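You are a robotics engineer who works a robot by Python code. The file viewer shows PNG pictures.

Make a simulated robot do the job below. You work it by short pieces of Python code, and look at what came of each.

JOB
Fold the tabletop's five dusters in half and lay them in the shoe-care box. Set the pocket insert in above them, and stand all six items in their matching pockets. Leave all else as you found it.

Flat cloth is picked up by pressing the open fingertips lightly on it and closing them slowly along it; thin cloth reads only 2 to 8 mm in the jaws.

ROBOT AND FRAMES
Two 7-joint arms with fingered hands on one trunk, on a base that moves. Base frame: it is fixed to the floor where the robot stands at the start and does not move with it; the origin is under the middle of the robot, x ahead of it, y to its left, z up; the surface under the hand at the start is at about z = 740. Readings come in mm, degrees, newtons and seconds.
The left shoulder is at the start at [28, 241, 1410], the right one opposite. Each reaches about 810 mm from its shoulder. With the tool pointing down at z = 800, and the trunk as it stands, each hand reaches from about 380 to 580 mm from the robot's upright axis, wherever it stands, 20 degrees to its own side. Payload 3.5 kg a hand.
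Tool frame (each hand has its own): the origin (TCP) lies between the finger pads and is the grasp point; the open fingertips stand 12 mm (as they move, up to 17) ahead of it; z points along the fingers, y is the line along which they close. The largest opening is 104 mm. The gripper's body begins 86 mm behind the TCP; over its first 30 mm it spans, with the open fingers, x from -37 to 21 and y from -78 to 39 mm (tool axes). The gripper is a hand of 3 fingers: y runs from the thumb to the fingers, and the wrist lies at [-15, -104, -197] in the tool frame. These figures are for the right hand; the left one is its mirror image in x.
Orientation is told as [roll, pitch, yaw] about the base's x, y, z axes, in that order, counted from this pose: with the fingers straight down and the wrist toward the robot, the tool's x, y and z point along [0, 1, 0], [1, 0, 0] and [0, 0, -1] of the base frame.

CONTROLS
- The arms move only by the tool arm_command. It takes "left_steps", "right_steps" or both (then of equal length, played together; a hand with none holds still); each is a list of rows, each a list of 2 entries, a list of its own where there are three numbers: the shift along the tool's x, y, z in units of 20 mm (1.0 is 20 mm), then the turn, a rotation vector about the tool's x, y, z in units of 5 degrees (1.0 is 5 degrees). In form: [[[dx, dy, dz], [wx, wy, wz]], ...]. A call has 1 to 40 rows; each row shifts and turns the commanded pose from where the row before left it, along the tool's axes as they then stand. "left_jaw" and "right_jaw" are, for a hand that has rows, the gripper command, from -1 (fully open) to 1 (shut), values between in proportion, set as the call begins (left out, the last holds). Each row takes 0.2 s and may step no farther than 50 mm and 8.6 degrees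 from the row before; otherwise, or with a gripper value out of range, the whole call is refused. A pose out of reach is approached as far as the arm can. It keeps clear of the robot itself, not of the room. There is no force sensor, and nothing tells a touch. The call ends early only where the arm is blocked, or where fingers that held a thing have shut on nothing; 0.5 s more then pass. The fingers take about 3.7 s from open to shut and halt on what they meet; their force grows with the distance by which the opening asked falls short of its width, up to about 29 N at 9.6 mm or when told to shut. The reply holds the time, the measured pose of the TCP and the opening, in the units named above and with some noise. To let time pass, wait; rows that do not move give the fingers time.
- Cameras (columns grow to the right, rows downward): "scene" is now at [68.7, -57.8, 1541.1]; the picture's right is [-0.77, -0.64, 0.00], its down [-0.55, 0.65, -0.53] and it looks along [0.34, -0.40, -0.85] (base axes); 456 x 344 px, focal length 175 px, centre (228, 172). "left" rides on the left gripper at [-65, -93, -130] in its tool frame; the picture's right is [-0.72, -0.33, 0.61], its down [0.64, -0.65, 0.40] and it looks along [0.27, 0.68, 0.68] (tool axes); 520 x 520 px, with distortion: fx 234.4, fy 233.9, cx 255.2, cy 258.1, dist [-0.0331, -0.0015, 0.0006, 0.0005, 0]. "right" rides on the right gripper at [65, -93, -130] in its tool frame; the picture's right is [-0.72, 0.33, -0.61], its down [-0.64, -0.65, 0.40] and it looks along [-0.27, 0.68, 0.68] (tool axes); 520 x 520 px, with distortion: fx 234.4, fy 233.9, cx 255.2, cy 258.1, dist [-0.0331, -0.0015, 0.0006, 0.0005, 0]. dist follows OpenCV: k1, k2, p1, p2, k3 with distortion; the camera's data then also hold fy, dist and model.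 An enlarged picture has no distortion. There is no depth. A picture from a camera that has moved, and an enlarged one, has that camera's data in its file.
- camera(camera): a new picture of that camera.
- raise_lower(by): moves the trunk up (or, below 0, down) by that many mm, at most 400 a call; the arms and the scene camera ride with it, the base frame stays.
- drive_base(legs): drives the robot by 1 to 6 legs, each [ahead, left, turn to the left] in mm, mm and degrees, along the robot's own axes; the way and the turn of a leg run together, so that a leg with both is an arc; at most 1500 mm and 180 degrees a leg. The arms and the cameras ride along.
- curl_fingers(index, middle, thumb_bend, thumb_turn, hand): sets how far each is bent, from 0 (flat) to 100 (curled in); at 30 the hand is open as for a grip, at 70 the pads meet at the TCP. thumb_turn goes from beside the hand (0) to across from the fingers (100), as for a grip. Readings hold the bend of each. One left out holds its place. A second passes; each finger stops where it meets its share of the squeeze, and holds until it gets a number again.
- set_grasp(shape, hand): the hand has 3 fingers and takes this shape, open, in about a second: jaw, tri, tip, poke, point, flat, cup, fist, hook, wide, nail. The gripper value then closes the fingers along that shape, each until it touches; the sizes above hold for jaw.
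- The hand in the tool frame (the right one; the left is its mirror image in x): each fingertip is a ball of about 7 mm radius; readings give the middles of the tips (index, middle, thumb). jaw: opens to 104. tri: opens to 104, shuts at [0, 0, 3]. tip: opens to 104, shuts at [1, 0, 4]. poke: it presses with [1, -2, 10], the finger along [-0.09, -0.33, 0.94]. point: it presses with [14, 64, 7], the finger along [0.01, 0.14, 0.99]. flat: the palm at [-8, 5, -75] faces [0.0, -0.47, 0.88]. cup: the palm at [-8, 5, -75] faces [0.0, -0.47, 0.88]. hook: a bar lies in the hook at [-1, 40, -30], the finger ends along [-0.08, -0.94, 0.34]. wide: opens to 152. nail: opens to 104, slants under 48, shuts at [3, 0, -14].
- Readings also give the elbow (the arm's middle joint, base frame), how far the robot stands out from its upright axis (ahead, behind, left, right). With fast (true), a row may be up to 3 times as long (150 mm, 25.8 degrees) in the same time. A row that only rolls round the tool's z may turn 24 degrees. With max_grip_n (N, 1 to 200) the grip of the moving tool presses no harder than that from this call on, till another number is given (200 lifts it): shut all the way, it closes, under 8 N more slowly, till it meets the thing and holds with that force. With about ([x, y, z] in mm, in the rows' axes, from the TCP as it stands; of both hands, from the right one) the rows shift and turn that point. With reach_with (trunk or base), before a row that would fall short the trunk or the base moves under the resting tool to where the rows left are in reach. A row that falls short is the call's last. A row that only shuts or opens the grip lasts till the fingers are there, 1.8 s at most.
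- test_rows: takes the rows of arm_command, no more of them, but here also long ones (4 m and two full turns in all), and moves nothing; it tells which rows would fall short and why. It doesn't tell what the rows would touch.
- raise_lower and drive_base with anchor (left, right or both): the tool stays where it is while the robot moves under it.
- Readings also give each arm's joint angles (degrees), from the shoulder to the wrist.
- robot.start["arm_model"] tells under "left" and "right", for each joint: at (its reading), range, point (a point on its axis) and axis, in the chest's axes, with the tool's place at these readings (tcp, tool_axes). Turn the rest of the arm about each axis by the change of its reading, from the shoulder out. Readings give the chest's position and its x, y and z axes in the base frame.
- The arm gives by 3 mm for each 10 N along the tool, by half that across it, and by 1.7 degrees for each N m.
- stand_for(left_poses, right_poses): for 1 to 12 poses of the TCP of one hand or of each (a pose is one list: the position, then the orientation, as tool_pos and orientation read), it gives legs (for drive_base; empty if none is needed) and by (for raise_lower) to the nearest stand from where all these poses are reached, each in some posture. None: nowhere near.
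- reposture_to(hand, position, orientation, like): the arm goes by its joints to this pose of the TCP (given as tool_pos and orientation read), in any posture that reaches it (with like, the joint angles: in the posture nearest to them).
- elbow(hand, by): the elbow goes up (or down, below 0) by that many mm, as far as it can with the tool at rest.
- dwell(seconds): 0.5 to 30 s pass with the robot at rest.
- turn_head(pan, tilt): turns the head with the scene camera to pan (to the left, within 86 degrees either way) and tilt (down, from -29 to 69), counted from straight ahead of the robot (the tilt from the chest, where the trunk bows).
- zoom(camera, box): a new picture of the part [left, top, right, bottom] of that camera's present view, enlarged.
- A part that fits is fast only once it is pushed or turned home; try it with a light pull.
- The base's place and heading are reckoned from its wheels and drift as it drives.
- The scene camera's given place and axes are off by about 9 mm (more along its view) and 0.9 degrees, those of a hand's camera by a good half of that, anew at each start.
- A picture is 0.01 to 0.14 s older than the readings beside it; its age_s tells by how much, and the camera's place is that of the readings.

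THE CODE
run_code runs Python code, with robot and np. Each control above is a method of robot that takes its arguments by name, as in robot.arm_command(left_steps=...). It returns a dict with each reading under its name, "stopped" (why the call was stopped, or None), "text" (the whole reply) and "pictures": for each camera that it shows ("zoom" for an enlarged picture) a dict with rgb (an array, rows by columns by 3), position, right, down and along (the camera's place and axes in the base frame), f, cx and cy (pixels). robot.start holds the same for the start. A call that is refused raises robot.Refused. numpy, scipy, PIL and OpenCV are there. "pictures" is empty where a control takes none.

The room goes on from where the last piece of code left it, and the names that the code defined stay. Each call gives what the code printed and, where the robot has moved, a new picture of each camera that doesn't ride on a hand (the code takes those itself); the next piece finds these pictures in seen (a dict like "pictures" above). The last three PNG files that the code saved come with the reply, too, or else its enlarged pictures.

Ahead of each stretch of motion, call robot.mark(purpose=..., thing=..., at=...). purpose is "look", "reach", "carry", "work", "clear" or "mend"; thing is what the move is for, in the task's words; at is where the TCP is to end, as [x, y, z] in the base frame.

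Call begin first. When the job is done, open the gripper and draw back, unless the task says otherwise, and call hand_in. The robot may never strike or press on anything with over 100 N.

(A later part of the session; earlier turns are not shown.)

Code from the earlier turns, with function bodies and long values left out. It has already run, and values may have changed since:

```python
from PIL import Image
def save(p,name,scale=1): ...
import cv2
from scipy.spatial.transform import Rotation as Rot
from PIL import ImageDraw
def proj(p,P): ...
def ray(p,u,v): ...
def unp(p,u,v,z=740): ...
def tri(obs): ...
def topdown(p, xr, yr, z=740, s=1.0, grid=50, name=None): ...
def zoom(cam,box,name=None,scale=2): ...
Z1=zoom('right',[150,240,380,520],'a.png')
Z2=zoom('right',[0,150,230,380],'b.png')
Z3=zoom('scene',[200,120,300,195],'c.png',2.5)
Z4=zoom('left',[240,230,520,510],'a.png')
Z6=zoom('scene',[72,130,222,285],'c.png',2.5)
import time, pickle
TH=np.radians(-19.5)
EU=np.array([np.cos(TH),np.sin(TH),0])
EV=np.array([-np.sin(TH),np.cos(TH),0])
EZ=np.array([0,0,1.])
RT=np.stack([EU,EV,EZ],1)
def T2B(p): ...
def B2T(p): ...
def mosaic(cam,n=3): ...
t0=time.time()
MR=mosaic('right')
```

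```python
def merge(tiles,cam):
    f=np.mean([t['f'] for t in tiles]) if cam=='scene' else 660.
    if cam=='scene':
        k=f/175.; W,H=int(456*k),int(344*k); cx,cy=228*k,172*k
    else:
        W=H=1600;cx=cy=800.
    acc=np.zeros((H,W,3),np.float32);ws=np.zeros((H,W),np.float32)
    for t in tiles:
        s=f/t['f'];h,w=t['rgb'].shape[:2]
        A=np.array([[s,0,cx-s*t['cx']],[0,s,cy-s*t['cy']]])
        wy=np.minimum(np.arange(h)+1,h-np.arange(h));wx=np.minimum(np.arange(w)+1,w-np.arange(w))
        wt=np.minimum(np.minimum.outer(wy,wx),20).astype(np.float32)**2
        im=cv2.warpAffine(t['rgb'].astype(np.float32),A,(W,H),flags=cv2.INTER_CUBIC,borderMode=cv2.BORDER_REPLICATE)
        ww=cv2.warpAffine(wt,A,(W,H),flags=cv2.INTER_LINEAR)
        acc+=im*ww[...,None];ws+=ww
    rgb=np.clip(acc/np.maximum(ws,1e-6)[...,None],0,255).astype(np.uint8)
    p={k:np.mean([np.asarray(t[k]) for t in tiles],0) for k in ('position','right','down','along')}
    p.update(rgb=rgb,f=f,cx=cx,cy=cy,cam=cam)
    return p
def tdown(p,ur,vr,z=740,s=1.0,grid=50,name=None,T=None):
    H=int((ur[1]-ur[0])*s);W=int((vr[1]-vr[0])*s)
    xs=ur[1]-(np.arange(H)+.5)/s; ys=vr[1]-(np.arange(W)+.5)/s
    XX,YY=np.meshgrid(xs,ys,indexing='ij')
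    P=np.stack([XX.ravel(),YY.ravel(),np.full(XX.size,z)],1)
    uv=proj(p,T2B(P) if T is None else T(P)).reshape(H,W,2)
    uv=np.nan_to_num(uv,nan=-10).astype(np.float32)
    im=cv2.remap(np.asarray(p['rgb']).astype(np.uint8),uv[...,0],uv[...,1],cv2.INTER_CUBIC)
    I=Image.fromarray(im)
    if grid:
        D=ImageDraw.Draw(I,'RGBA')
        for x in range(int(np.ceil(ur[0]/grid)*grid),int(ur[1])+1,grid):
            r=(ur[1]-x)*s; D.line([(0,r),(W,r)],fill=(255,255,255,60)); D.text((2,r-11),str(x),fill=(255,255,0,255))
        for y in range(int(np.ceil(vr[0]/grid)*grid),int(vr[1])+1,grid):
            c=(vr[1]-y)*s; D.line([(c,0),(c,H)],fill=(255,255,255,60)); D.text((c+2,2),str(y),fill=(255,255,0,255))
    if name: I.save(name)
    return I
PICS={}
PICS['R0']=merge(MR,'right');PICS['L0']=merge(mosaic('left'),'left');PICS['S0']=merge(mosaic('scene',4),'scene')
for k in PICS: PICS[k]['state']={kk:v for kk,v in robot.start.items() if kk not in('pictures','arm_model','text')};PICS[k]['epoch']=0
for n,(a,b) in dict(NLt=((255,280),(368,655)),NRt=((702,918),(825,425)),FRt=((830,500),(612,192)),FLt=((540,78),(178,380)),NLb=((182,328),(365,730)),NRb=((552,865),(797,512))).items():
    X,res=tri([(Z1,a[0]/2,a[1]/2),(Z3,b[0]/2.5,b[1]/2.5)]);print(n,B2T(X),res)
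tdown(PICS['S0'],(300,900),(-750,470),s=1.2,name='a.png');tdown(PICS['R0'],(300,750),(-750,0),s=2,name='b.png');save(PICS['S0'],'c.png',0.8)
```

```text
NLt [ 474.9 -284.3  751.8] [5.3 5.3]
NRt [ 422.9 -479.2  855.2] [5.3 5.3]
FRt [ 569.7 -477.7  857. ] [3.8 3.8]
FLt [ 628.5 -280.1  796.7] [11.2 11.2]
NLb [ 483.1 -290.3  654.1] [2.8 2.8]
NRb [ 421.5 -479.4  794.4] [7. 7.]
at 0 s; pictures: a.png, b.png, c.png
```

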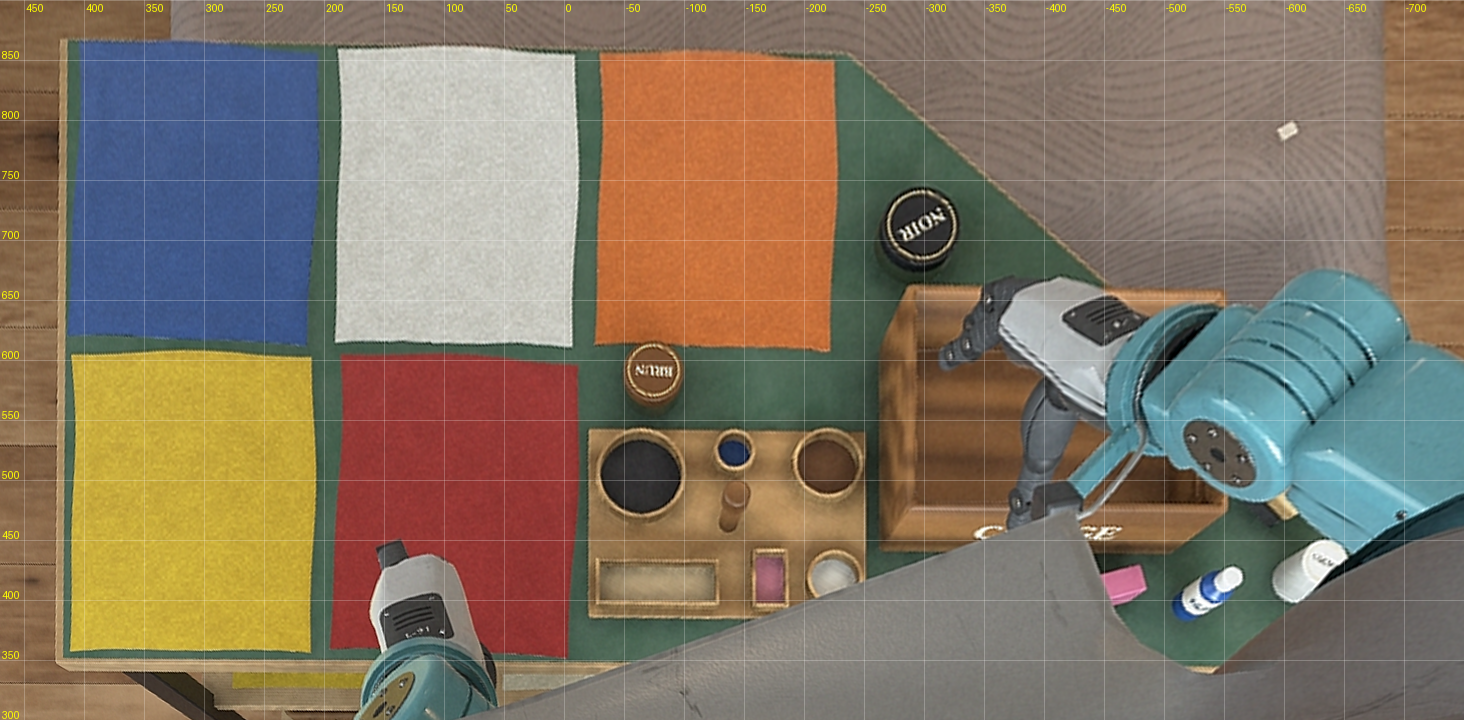

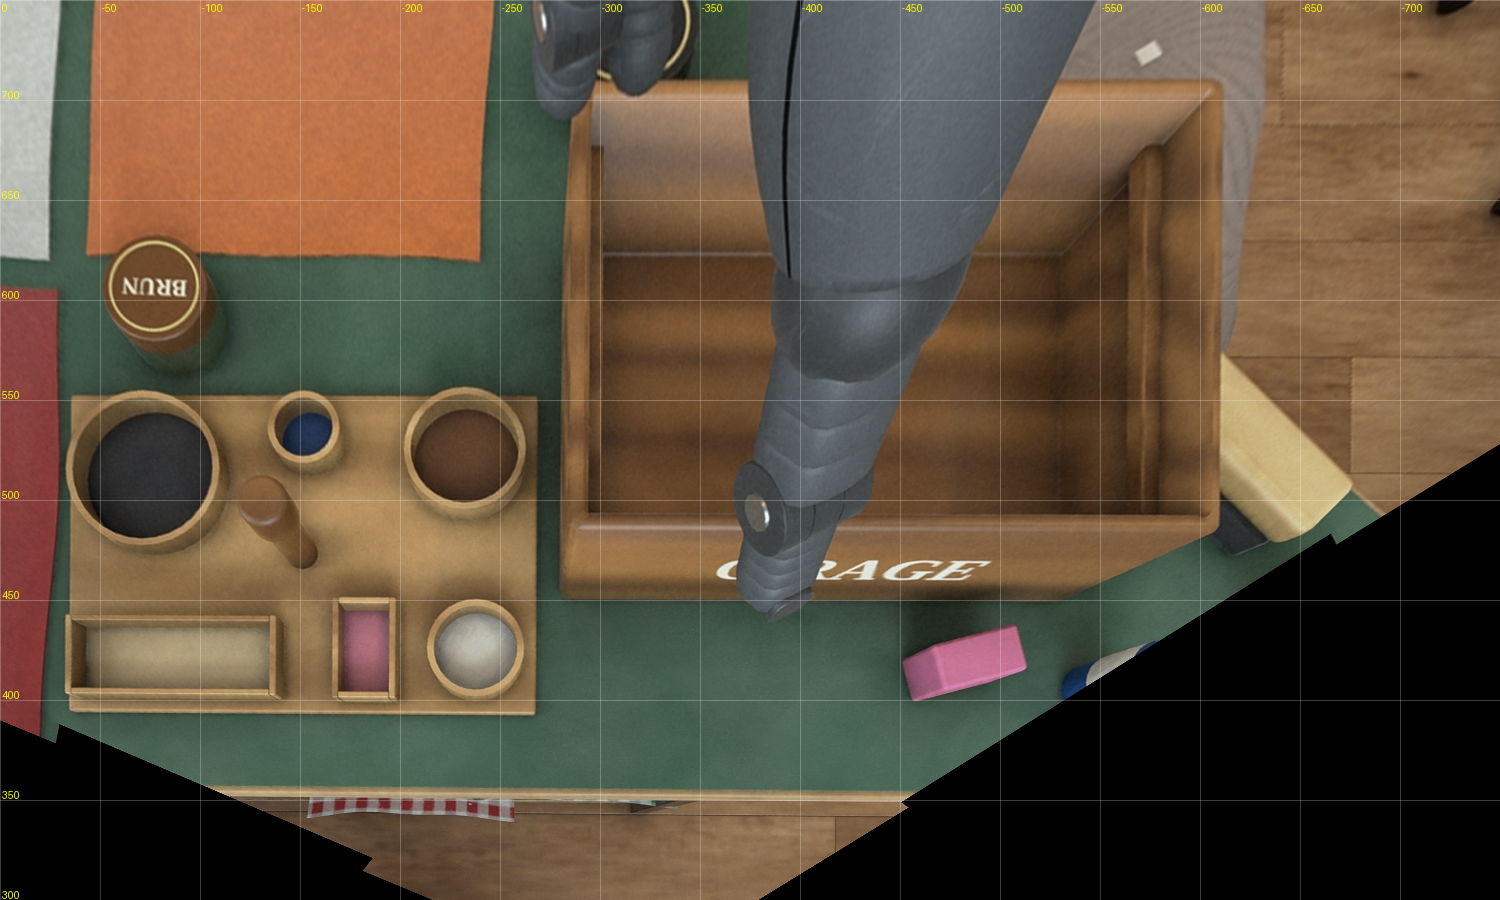

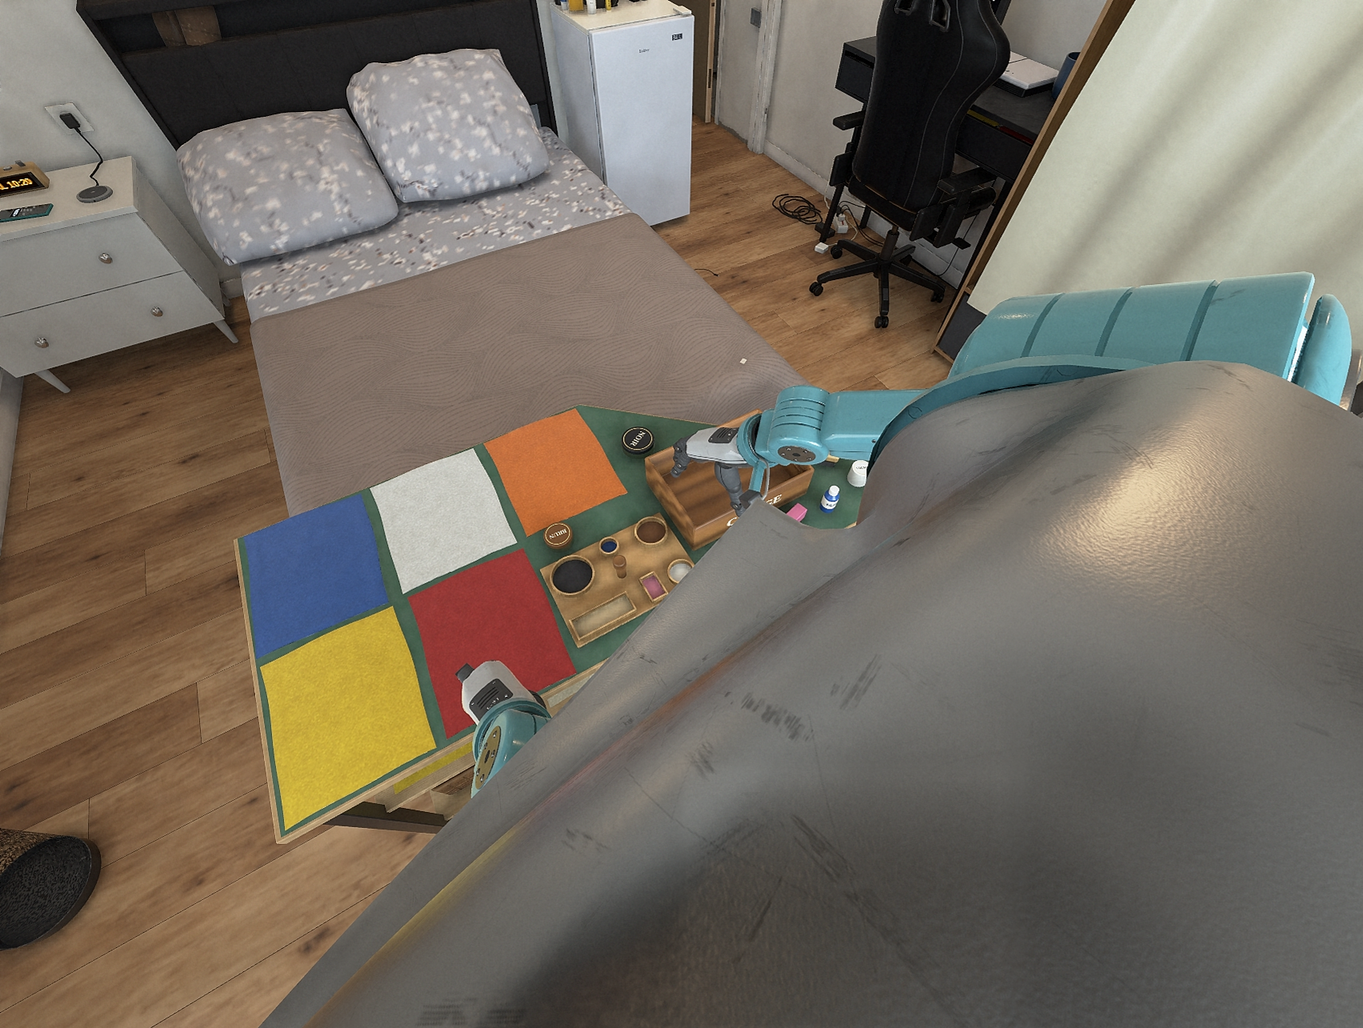

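```python
R00=np.array([[0,1,0],[1,0,0],[0,0,-1.]]).T
def o2R(o): return Rot.from_euler('xyz',o,degrees=True).as_matrix()@R00
def R2o(R): return Rot.from_matrix(R@R00.T).as_euler('xyz',degrees=True)
ST=dict(robot.start);EPOCH=0;LOG=[]
def upd(r,show=True):
    global ST
    for k,v in r.items():
        if k not in('pictures',): ST[k]=v
    LOG.append({k:v for k,v in r.items() if k!='pictures'})
    if show: st()
    return r
def st():
    print('t',ST['time_s'],'stopped:',ST['stopped'],'| base',ST['robot x, y, heading'],'chest',ST['chest position'],'pitch %.1f'%np.degrees(np.arcsin(-ST['chest axes'][0][2])),'travel',ST['trunk travel left (down, up)'],'out',ST['stands out'])
    for h in('left','right'):
        print(' ',h,'uvz',B2T(ST[h+'_tool_pos']),'ori',ST[h+'_orientation'],'open',ST[h+'_opening'],'bend',ST[h+'_bend'],'q',ST[h+'_joint angles'],'elb',B2T(ST[h+'_elbow']))
def pose(h): return np.array(ST[h+'_tool_pos'],float),o2R(ST[h+'_orientation'])
def leg_to(u,v,head=-19.5):
    x,y,hd=ST['robot x, y, heading'];tgt=T2B([u,v,0])[:2]
    a=np.radians(hd);d=tgt-np.array([x,y]);d=np.array([np.cos(a)*d[0]+np.sin(a)*d[1],-np.sin(a)*d[0]+np.cos(a)*d[1]])
    w=np.radians(head-hd)
    if abs(w)>1e-3:
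        V=np.array([[np.sin(w),-(1-np.cos(w))],[1-np.cos(w),np.sin(w)]])/w;d=np.linalg.solve(V,d)
    return [float(d[0]),float(d[1]),float(np.degrees(w))]
def snap(name,cams=('scene','left','right')):
    for c in cams:
        p=merge(mosaic(c,4 if c=='scene' else 3),c)
        p['state']={k:v for k,v in ST.items() if k not in('pictures','arm_model','text')};p['epoch']=EPOCH
        PICS[c[0].upper()+name]=p
    Image.new('RGB',(8,8)).save('_.png')
robot.mark(purpose='reach',thing='red duster',at=T2B([481,93,830]).tolist())
lg=leg_to(50,93);print(lg)
r=upd(robot.drive_base(legs=[lg]));EPOCH+=1
print(B2T(ST['robot x, y, heading'][:2]+[0]))
r=upd(robot.turn_head(pan=-10,tilt=55),False)
print(r['text'])
snap('1')
save(PICS['S1'],'a.png',0.8);tdown(PICS['S1'],(300,900),(-750,470),s=1.2,name='b.png');save(PICS['L1'],'c.png',0.6)
```

```text
[66.08420936600402, 80.89569800691831, -19.3]
t 2.6 stopped: None | base [80.0, 71.4, -19.8] chest [86.5, 66.3, 1410.6] pitch 1.2 travel [-505.0, 249.0] out [390.0, 240.0, 310.0, 560.0]
  left uvz [332.9  55.8 936.9] ori [0.1, 0.0, -19.6] open 103.6 bend [30.0, 30.0, 30.0, 97.0] q [14.2, 6.9, -74.2, 102.6, -21.2, -89.3, 73.4] elb [ 155.3  340.4 1117. ]
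  right uvz [ 367.  -326.3  927. ] ori [0.0, 0.0, -19.6] open 103.6 bend [30.0, 30.0, 30.0, 97.0] q [-28.7, 56.0, -4.2, 107.3, 27.8, -33.5, 31.0] elb [  17.8 -397.9 1248. ]
[51.6 94.   0. ]
time_s: 4.1
left_tool_pos: [332.5, -58.5, 936.9]
left_orientation: [0.1, 0.0, -19.7]
left_opening: 103.6
left_shape: jaw
left_bend: [30.0, 30.0, 30.0, 97.0]
left_fingertips: [[-6.0, 58.2, 3.4], [11.2, 58.8, 4.4], [0.0, -58.7, 1.8]]
left_joint angles: [14.2, 6.9, -74.2, 102.6, -21.2, -89.3, 73.4]
left_elbow: [260.0, 269.0, 1117.0]
right_tool_pos: [236.9, -430.2, 927.0]
right_orientation: [0.0, 0.0, -19.6]
right_opening: 103.6
right_shape: jaw
right_bend: [30.0, 30.0, 30.0, 97.0]
right_fingertips: [[5.7, 57.9, 3.3], [-10.5, 59.2, 3.2], [0.7, -58.8, 1.7]]
right_joint angles: [-28.7, 56.0, -4.2, 107.3, 27.8, -33.5, 31.0]
right_elbow: [-116.0, -381.0, 1248.0]
trunk travel left (down, up): [-505.0, 249.0]
robot x, y, heading: [80.2, 71.6, -19.9]
stands out: [390.0, 240.0, 310.0, 560.0]
chest position: [86.5, 66.3, 1410.6]
chest axes: [[0.9415, -0.3362, -0.0215], [0.3363, 0.9418, 0.0], [0.0202, -0.0072, 0.9998]]
head pan, tilt: [-9.9, 55.0]
at 4 s; pictures: scene, a.png, b.png, c.png
```

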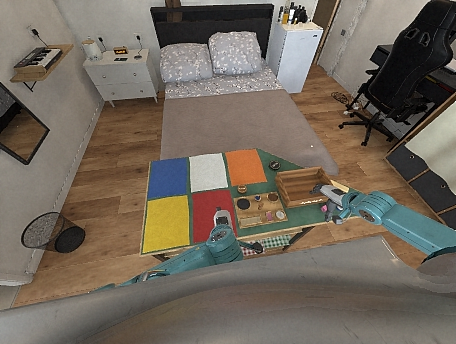

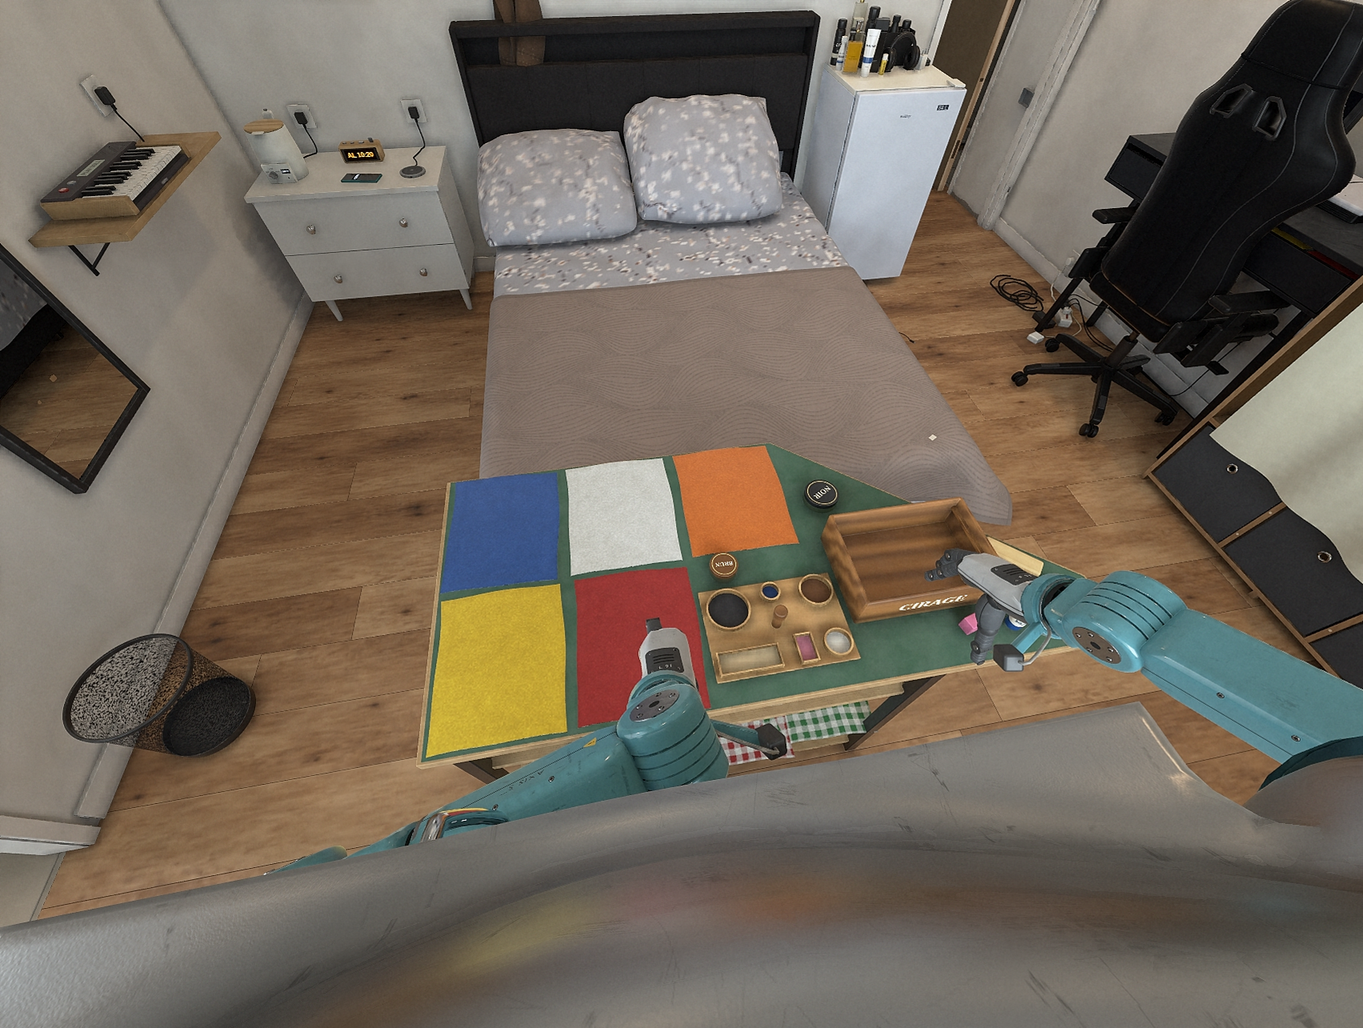

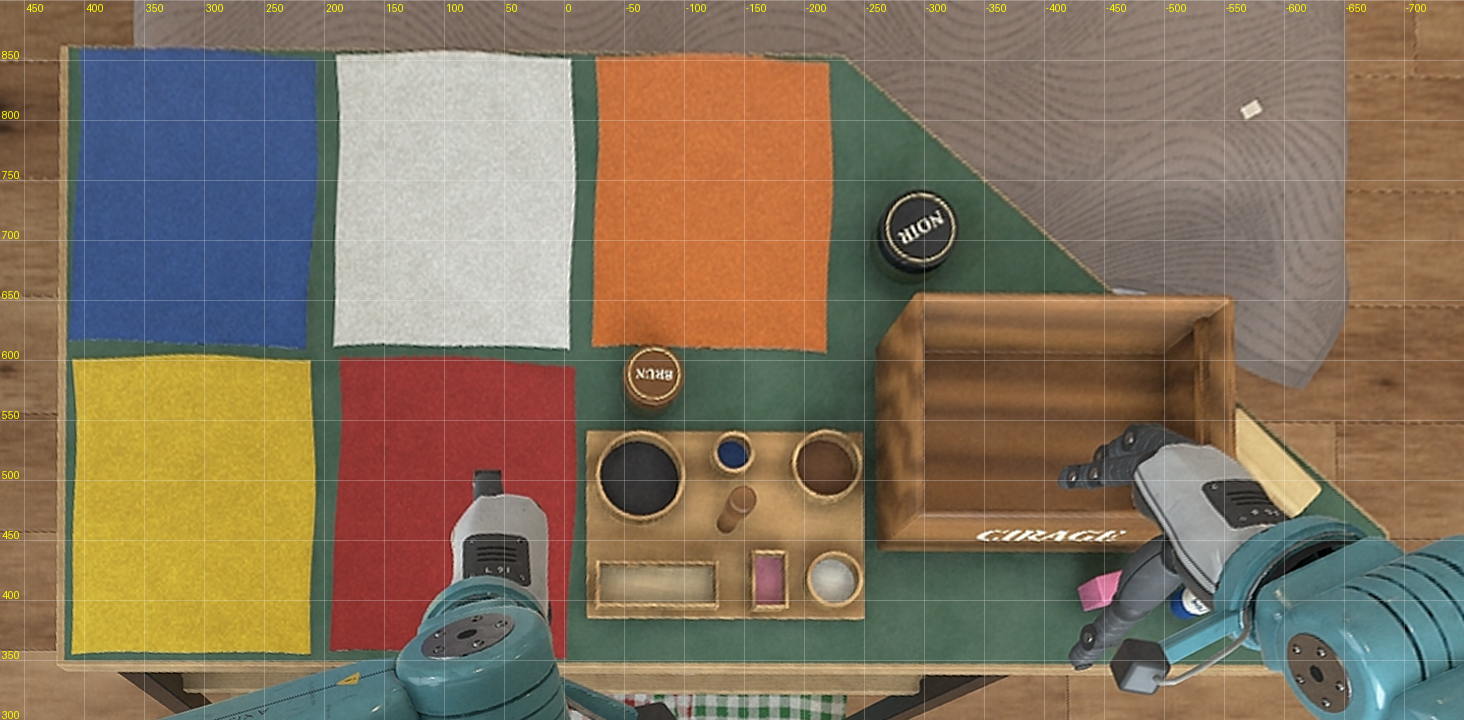

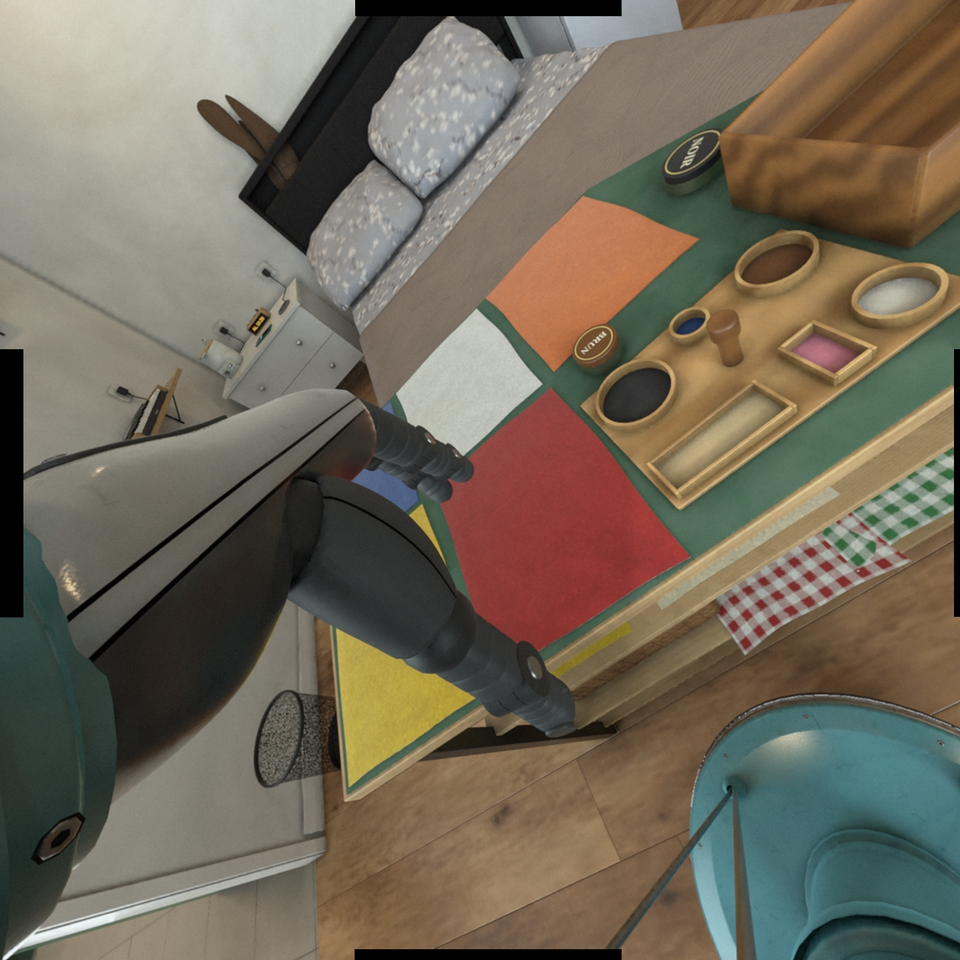

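```python
from scipy.spatial.transform import Slerp
from scipy.interpolate import CubicSpline,PchipInterpolator
def TR(roll=0,pitch=0,yaw=0):
    # orientation told in table axes -> base rotation matrix
    return RT@Rot.from_euler('xyz',[roll,pitch,yaw],degrees=True).as_matrix()@R00
def rows_from(p0,R0,Ps,Rs):
    rows=[];p,R=p0,R0
    for P,Q in zip(Ps,Rs):
        d=R.T@(P-p);w=Rot.from_matrix(R.T@Q).as_rotvec(degrees=True)
        rows.append([(d/20).tolist(),(w/5).tolist()]);p,R=P,Q
    return rows
def test(left=None,right=None):
    kw={}
    for h,W in(('left',left),('right',right)):
        if W is None: continue
        p,R=pose(h);kw[h+'_steps']=rows_from(p,R,[T2B(w[0]) for w in W],[w[1] for w in W])
    r=robot.test_rows(**kw);return r
for half,roll in((95,0),(85,0),(75,0),(75,8),(75,14)):
    r=test(left=[([481,93+half+30,900],TR(-roll)),([481,93+half,850],TR(-roll))],right=[([481,93-half-30,900],TR(roll)),([481,93-half,850],TR(roll))])
    print(half,roll,r['text'])
print(B2T(TR(10)@np.array([0,0,-100])))
AM=robot.start['arm_model']
def fk(h,q):
    m=AM[h];R=np.eye(3);t=np.zeros(3);pts=[]
    for i in range(7):
        a=np.array(m['axis'][i]);a=a/np.linalg.norm(a);c=np.array(m['point'][i])
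        pts.append(R@c+t)
        Ri=Rot.from_rotvec(a*np.radians(q[i]-m['at'][i])).as_matrix()
        t=t+R@(c-Ri@c);R=R@Ri
    return R@np.array(m['tcp'])+t,R@np.array(m['tool_axes']).T,np.array(pts)
C=np.array(ST['chest axes']).T
for h in('left','right'):
    p,R,pts=fk(h,ST[h+'_joint angles']);print(C@p+ST['chest position'],ST[h+'_tool_pos'],R2o(C@R),np.linalg.norm(pts[3]-pts[1]),np.linalg.norm(pts[5]-pts[3]))
```

```text
95 0 every row is in reach
left fingertips at the last pose, as now bent (base frame): [[569.0, -8.0, 847.0], [575.0, 7.0, 846.0], [460.0, 36.0, 848.0]]
right fingertips at the last pose, as now bent (base frame): [[509.0, -176.0, 847.0], [505.0, -193.0, 846.0], [397.0, -143.0, 848.0]]
85 0 every row is in reach
left fingertips at the last pose, as now bent (base frame): [[565.0, -18.0, 847.0], [572.0, -2.0, 846.0], [457.0, 27.0, 848.0]]
right fingertips at the last pose, as now bent (base frame): [[513.0, -167.0, 847.0], [508.0, -183.0, 846.0], [400.0, -133.0, 848.0]]
75 0 every row is in reach
left fingertips at the last pose, as now bent (base frame): [[562.0, -27.0, 847.0], [568.0, -11.0, 846.0], [453.0, 17.0, 848.0]]
right fingertips at the last pose, as now bent (base frame): [[516.0, -157.0, 847.0], [511.0, -174.0, 846.0], [404.0, -124.0, 848.0]]
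75 8 every row is in reach
left fingertips at the last pose, as now bent (base frame): [[562.0, -27.0, 848.0], [568.0, -12.0, 844.0], [453.0, 17.0, 848.0]]
right fingertips at the last pose, as now bent (base frame): [[516.0, -157.0, 848.0], [511.0, -173.0, 845.0], [404.0, -124.0, 848.0]]
75 14 every row is in reach
left fingertips at the last pose, as now bent (base frame): [[562.0, -28.0, 848.0], [568.0, -13.0, 843.0], [453.0, 17.0, 848.0]]
right fingertips at the last pose, as now bent (base frame): [[516.0, -157.0, 849.0], [512.0, -172.0, 844.0], [404.0, -123.0, 848.0]]
[ -0.  -17.4  98.5]
[332.4 -58.7 936.9] [332.5, -58.5, 936.9] [  0.1   0.  -19.6] 302.93177178231844 279.8613265155954
[ 236.8 -430.1  926.9] [236.9, -430.2, 927.0] [  0.    0.  -19.6] 303.00443972802685 279.9049831561563
at 4 s; pictures: scene
```

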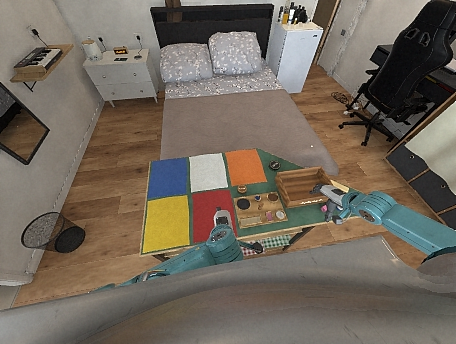

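```python
def jaw(mm): return float(np.clip(1-2*mm/104.,-1,1))
def path(h,W,start=None):
    p0,R0=pose(h) if start is None else start
    Ps=[p0]+[T2B(w[0]) for w in W];Rs=[R0]
    for w in W: Rs.append(w[1] if w[1] is not None else Rs[-1])
    return np.array(Ps),Rs
def plan(left=None,right=None,step=35,rstep=6,n=None,ease=True,starts={}):
    H={h:path(h,W,starts.get(h)) for h,W in(('left',left),('right',right)) if W is not None}
    K=len(next(iter(H.values()))[0])
    seg=np.zeros(K-1)
    for Ps,Rs in H.values():
        for i in range(K-1):
            a=np.degrees(Rot.from_matrix(Rs[i].T@Rs[i+1]).magnitude())
            seg[i]=max(seg[i],np.linalg.norm(Ps[i+1]-Ps[i])/step,a/rstep,1e-3)
    s=np.r_[0,np.cumsum(seg)]
    N=n or int(np.ceil(s[-1]+(2 if ease and s[-1]>2 else 0)))
    while True:
        w=np.ones(N)
        if ease and N>=4: w[0]=w[-1]=0.4;w[1]=w[-2]=0.8
        t=np.cumsum(w)/w.sum()*s[-1];t[-1]=s[-1]
        out={};ok=True
        for h,(Ps,Rs) in H.items():
            Pt=B2T(Ps)
            P=T2B(PchipInterpolator(s,Pt)(t) if K>2 else Pt[0]+np.outer(t/s[-1],Pt[1]-Pt[0]))
            Q=Slerp(s,Rot.from_matrix(np.array(Rs)))(np.clip(t,0,s[-1])).as_matrix()
            rows=rows_from(Ps[0],Rs[0],P,Q);out[h+'_steps']=rows
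            if max(np.linalg.norm(r[0]) for r in rows)*20>49 or max(np.linalg.norm(r[1]) for r in rows)*5>8.4: ok=False
        if ok: return out
        N+=1
ZERO=[[0,0,0],[0,0,0]]
def move(left=None,right=None,lj=None,rj=None,hold=0,show=True,check=True,step=35,rstep=6,n=None,ease=True,starts={},**kw):
    rows=plan(left,right,step,rstep,n,ease,starts)
    if check:
        t=robot.test_rows(**rows)['text']
        if not t.startswith('every row is in reach'):
            print(t);raise RuntimeError('not in reach')
    for k in rows: rows[k]=rows[k]+[ZERO]*hold
    if lj is not None: kw['left_jaw']=lj
    if rj is not None: kw['right_jaw']=rj
    r=upd(robot.arm_command(**rows,**kw),show)
    for h,W in(('left',left),('right',right)):
        if W is not None and show: print('   err',h,B2T(ST[h+'_tool_pos'])-np.array(W[-1][0]))
    return r
YW=12;HS=76
RL=TR(0,0,-YW);RR=TR(0,0,YW)
robot.mark(purpose='reach',thing='red duster',at=T2B([481,93,850]).tolist())
move(left=[([420,93+HS+20,900],TR(0,0,-8)),([481,93+HS,850],RL)],right=[([430,-130,910],TR(0,0,8)),([481,93-HS,850],RR)],lj=jaw(50),rj=jaw(50))
print(ST['left_fingertips'],ST['right_fingertips'])
snap('2')
save(PICS['S2'],'a.png',0.8);save(PICS['L2'],'b.png',0.6);save(PICS['R2'],'c.png',0.6)
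```

```text
t 7.2 stopped: None | base [80.2, 71.6, -19.9] chest [86.5, 66.2, 1410.6] pitch 1.2 travel [-505.0, 249.0] out [500.0, 240.0, 390.0, 340.0]
  left uvz [481.  168.7 850.3] ori [0.0, 0.1, -31.2] open 49.2 bend [51.0, 51.0, 51.0, 100.0] q [27.7, 19.6, -68.2, 77.5, 0.5, -49.2, 59.8] elb [ 220.5  408.  1153. ]
  right uvz [481.2  16.9 850.1] ori [-0.1, -0.2, -7.7] open 49.2 bend [51.0, 51.0, 51.0, 100.0] q [12.5, 8.0, -39.8, 76.9, -6.3, -47.9, 33.3] elb [ 158.8 -172.9 1119. ]
   err left [-0.  -0.3  0.3]
   err right [ 0.2 -0.1  0.1]
[[-6.1, 32.4, 3.7], [11.2, 31.9, 3.8], [0.3, -32.9, 2.3]] [[5.7, 32.8, 3.0], [-11.7, 32.1, 3.0], [0.0, -33.1, 3.4]]
at 7 s; pictures: scene, a.png, b.png, c.png
```

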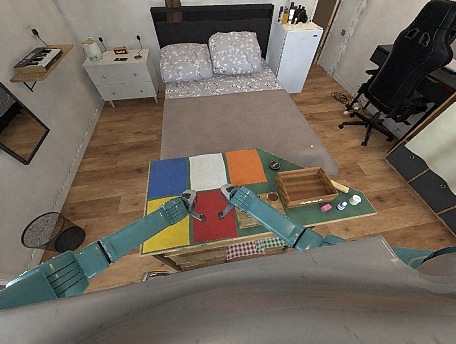

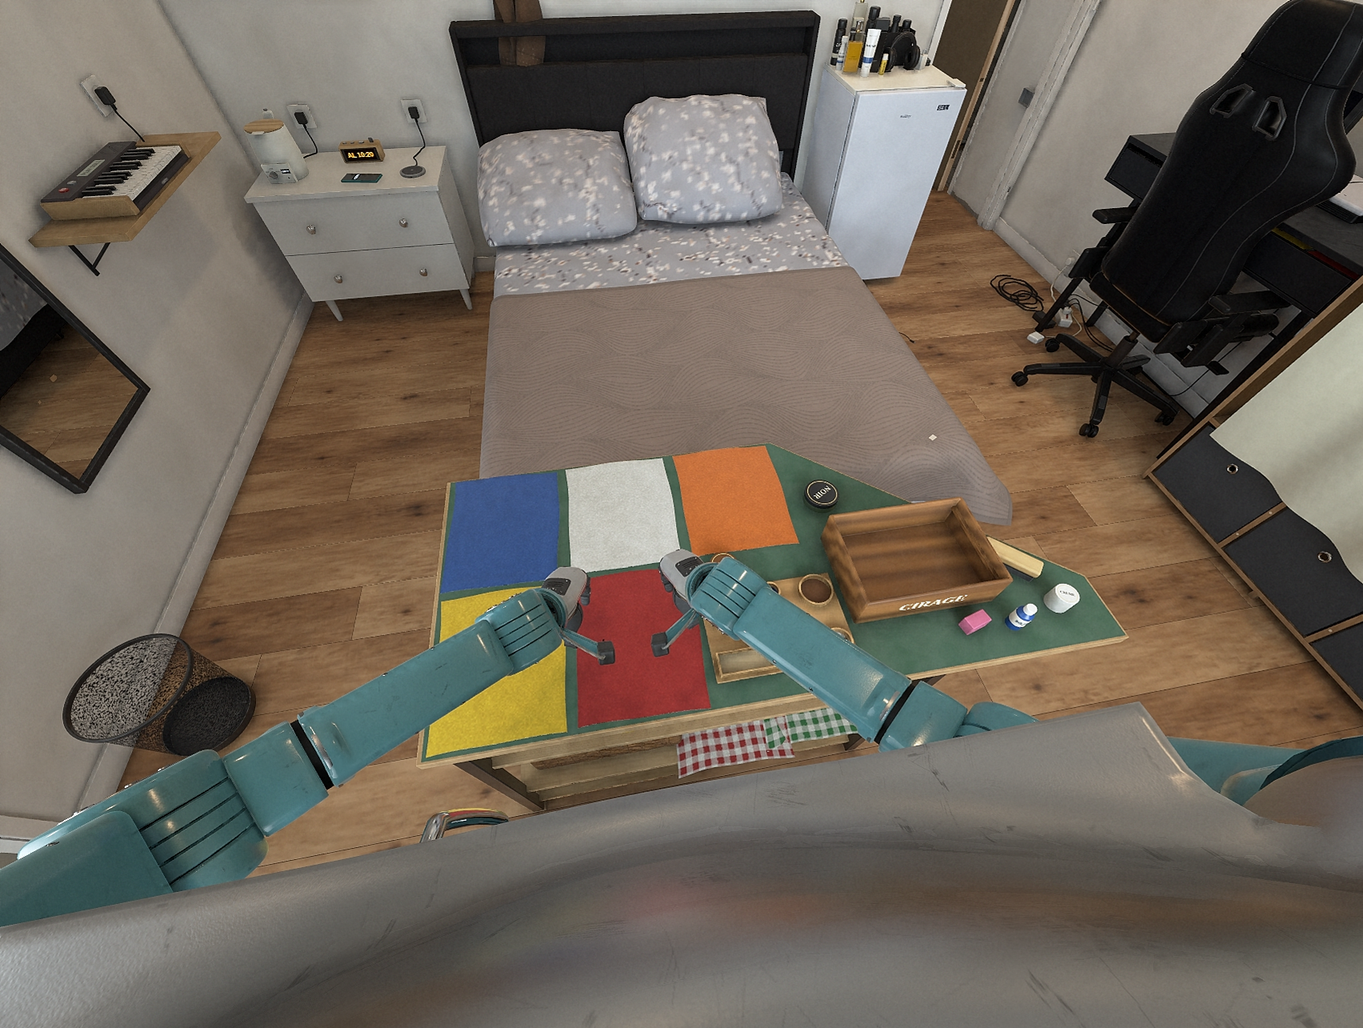

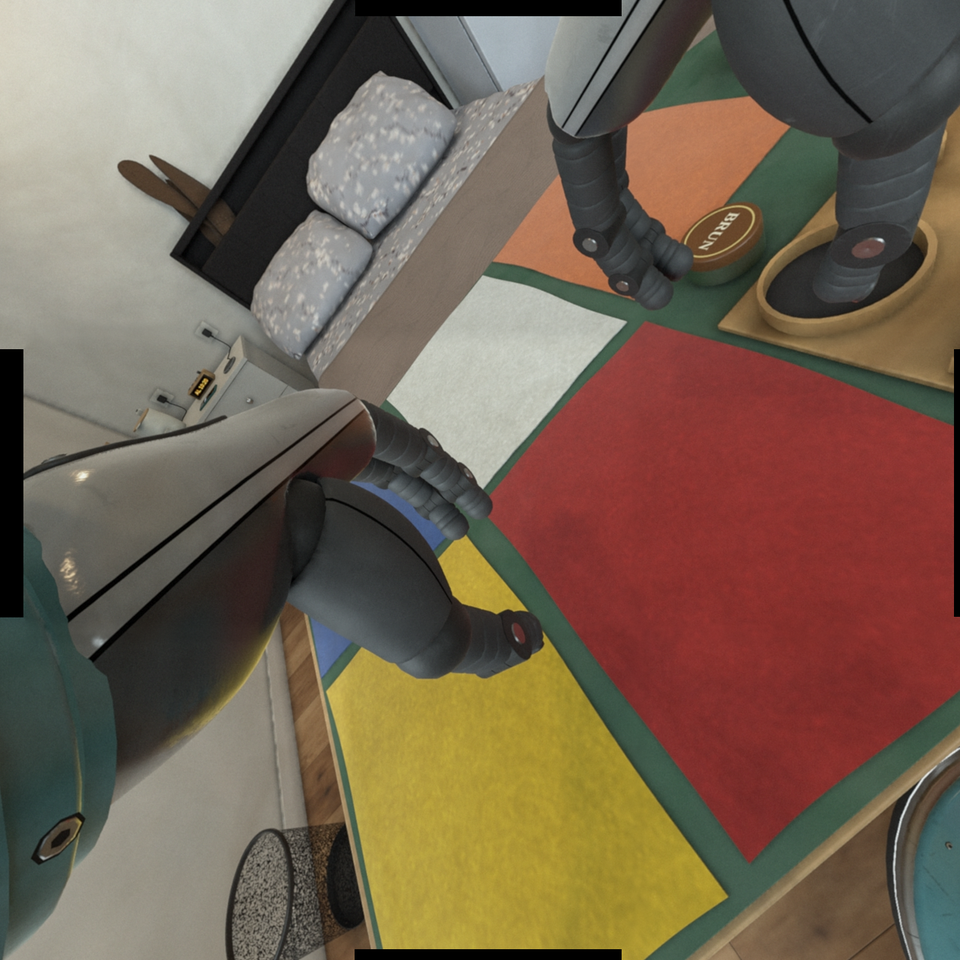

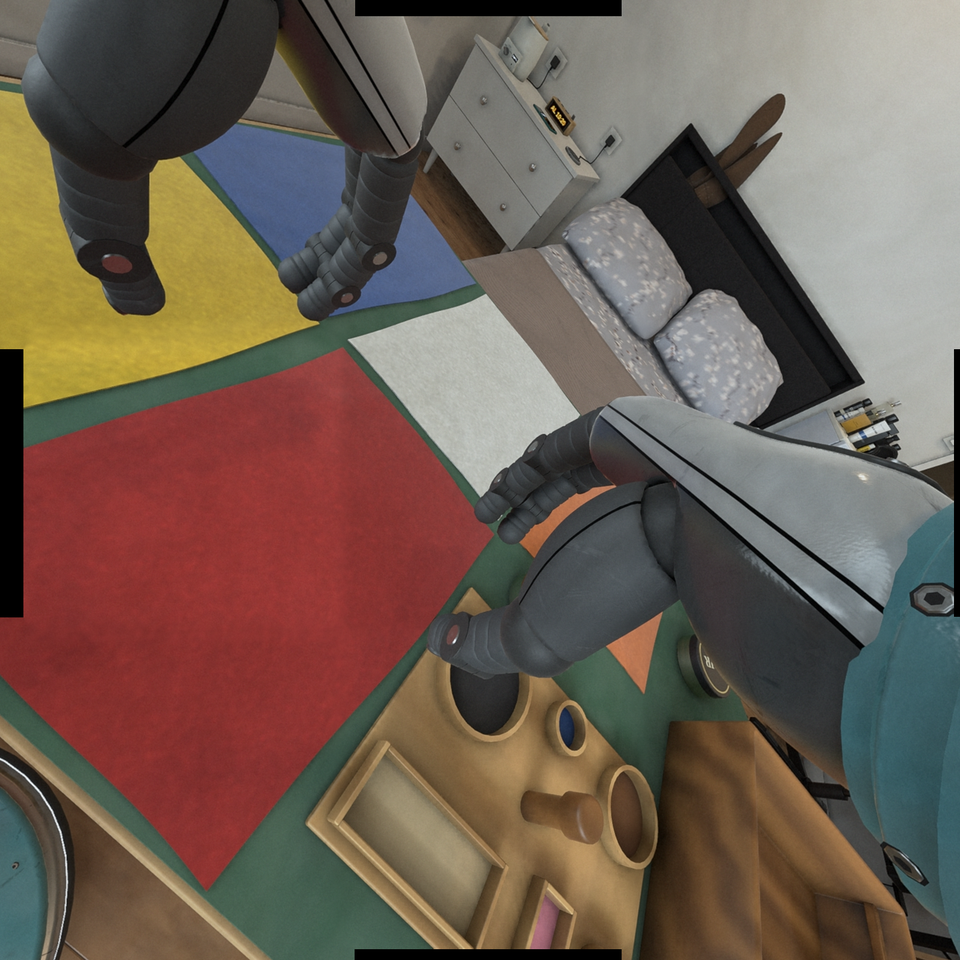

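```python
r=upd(robot.raise_lower(by=-220,anchor='both'))
snap('3')
save(PICS['S3'],'a.png',0.8);tdown(PICS['S3'],(300,900),(-750,470),s=1.2,name='b.png')
print(robot.stand_for(left_poses=[T2B([737,93+76,750]).tolist()+R2o(RL).tolist()],right_poses=[T2B([737,93-76,750]).tolist()+R2o(RR).tolist()])['text'])
```

```text
t 10.9 stopped: None | base [80.2, 71.6, -19.9] chest [125.7, 52.3, 1193.3] pitch 7.9 travel [-285.0, 469.0] out [500.0, 240.0, 440.0, 350.0]
  left uvz [480.9 169.1 851. ] ori [0.0, -0.1, -31.7] open 49.2 bend [51.0, 51.0, 51.0, 100.0] q [41.2, 29.1, -59.4, 124.3, 14.7, -90.6, 55.1] elb [285.  456.3 968. ]
  right uvz [481.3  17.7 851.1] ori [-0.1, -0.3, -7.7] open 49.2 bend [51.0, 51.0, 51.0, 100.0] q [20.8, 10.1, -36.5, 123.7, -0.6, -94.4, 27.3] elb [ 210.  -185.5  903. ]
legs: []
by: -200.0
at 11 s; pictures: scene, _.png, a.png, b.png
```

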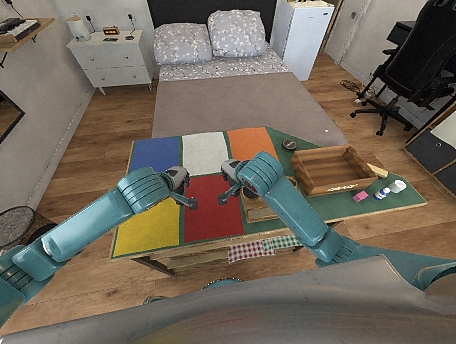

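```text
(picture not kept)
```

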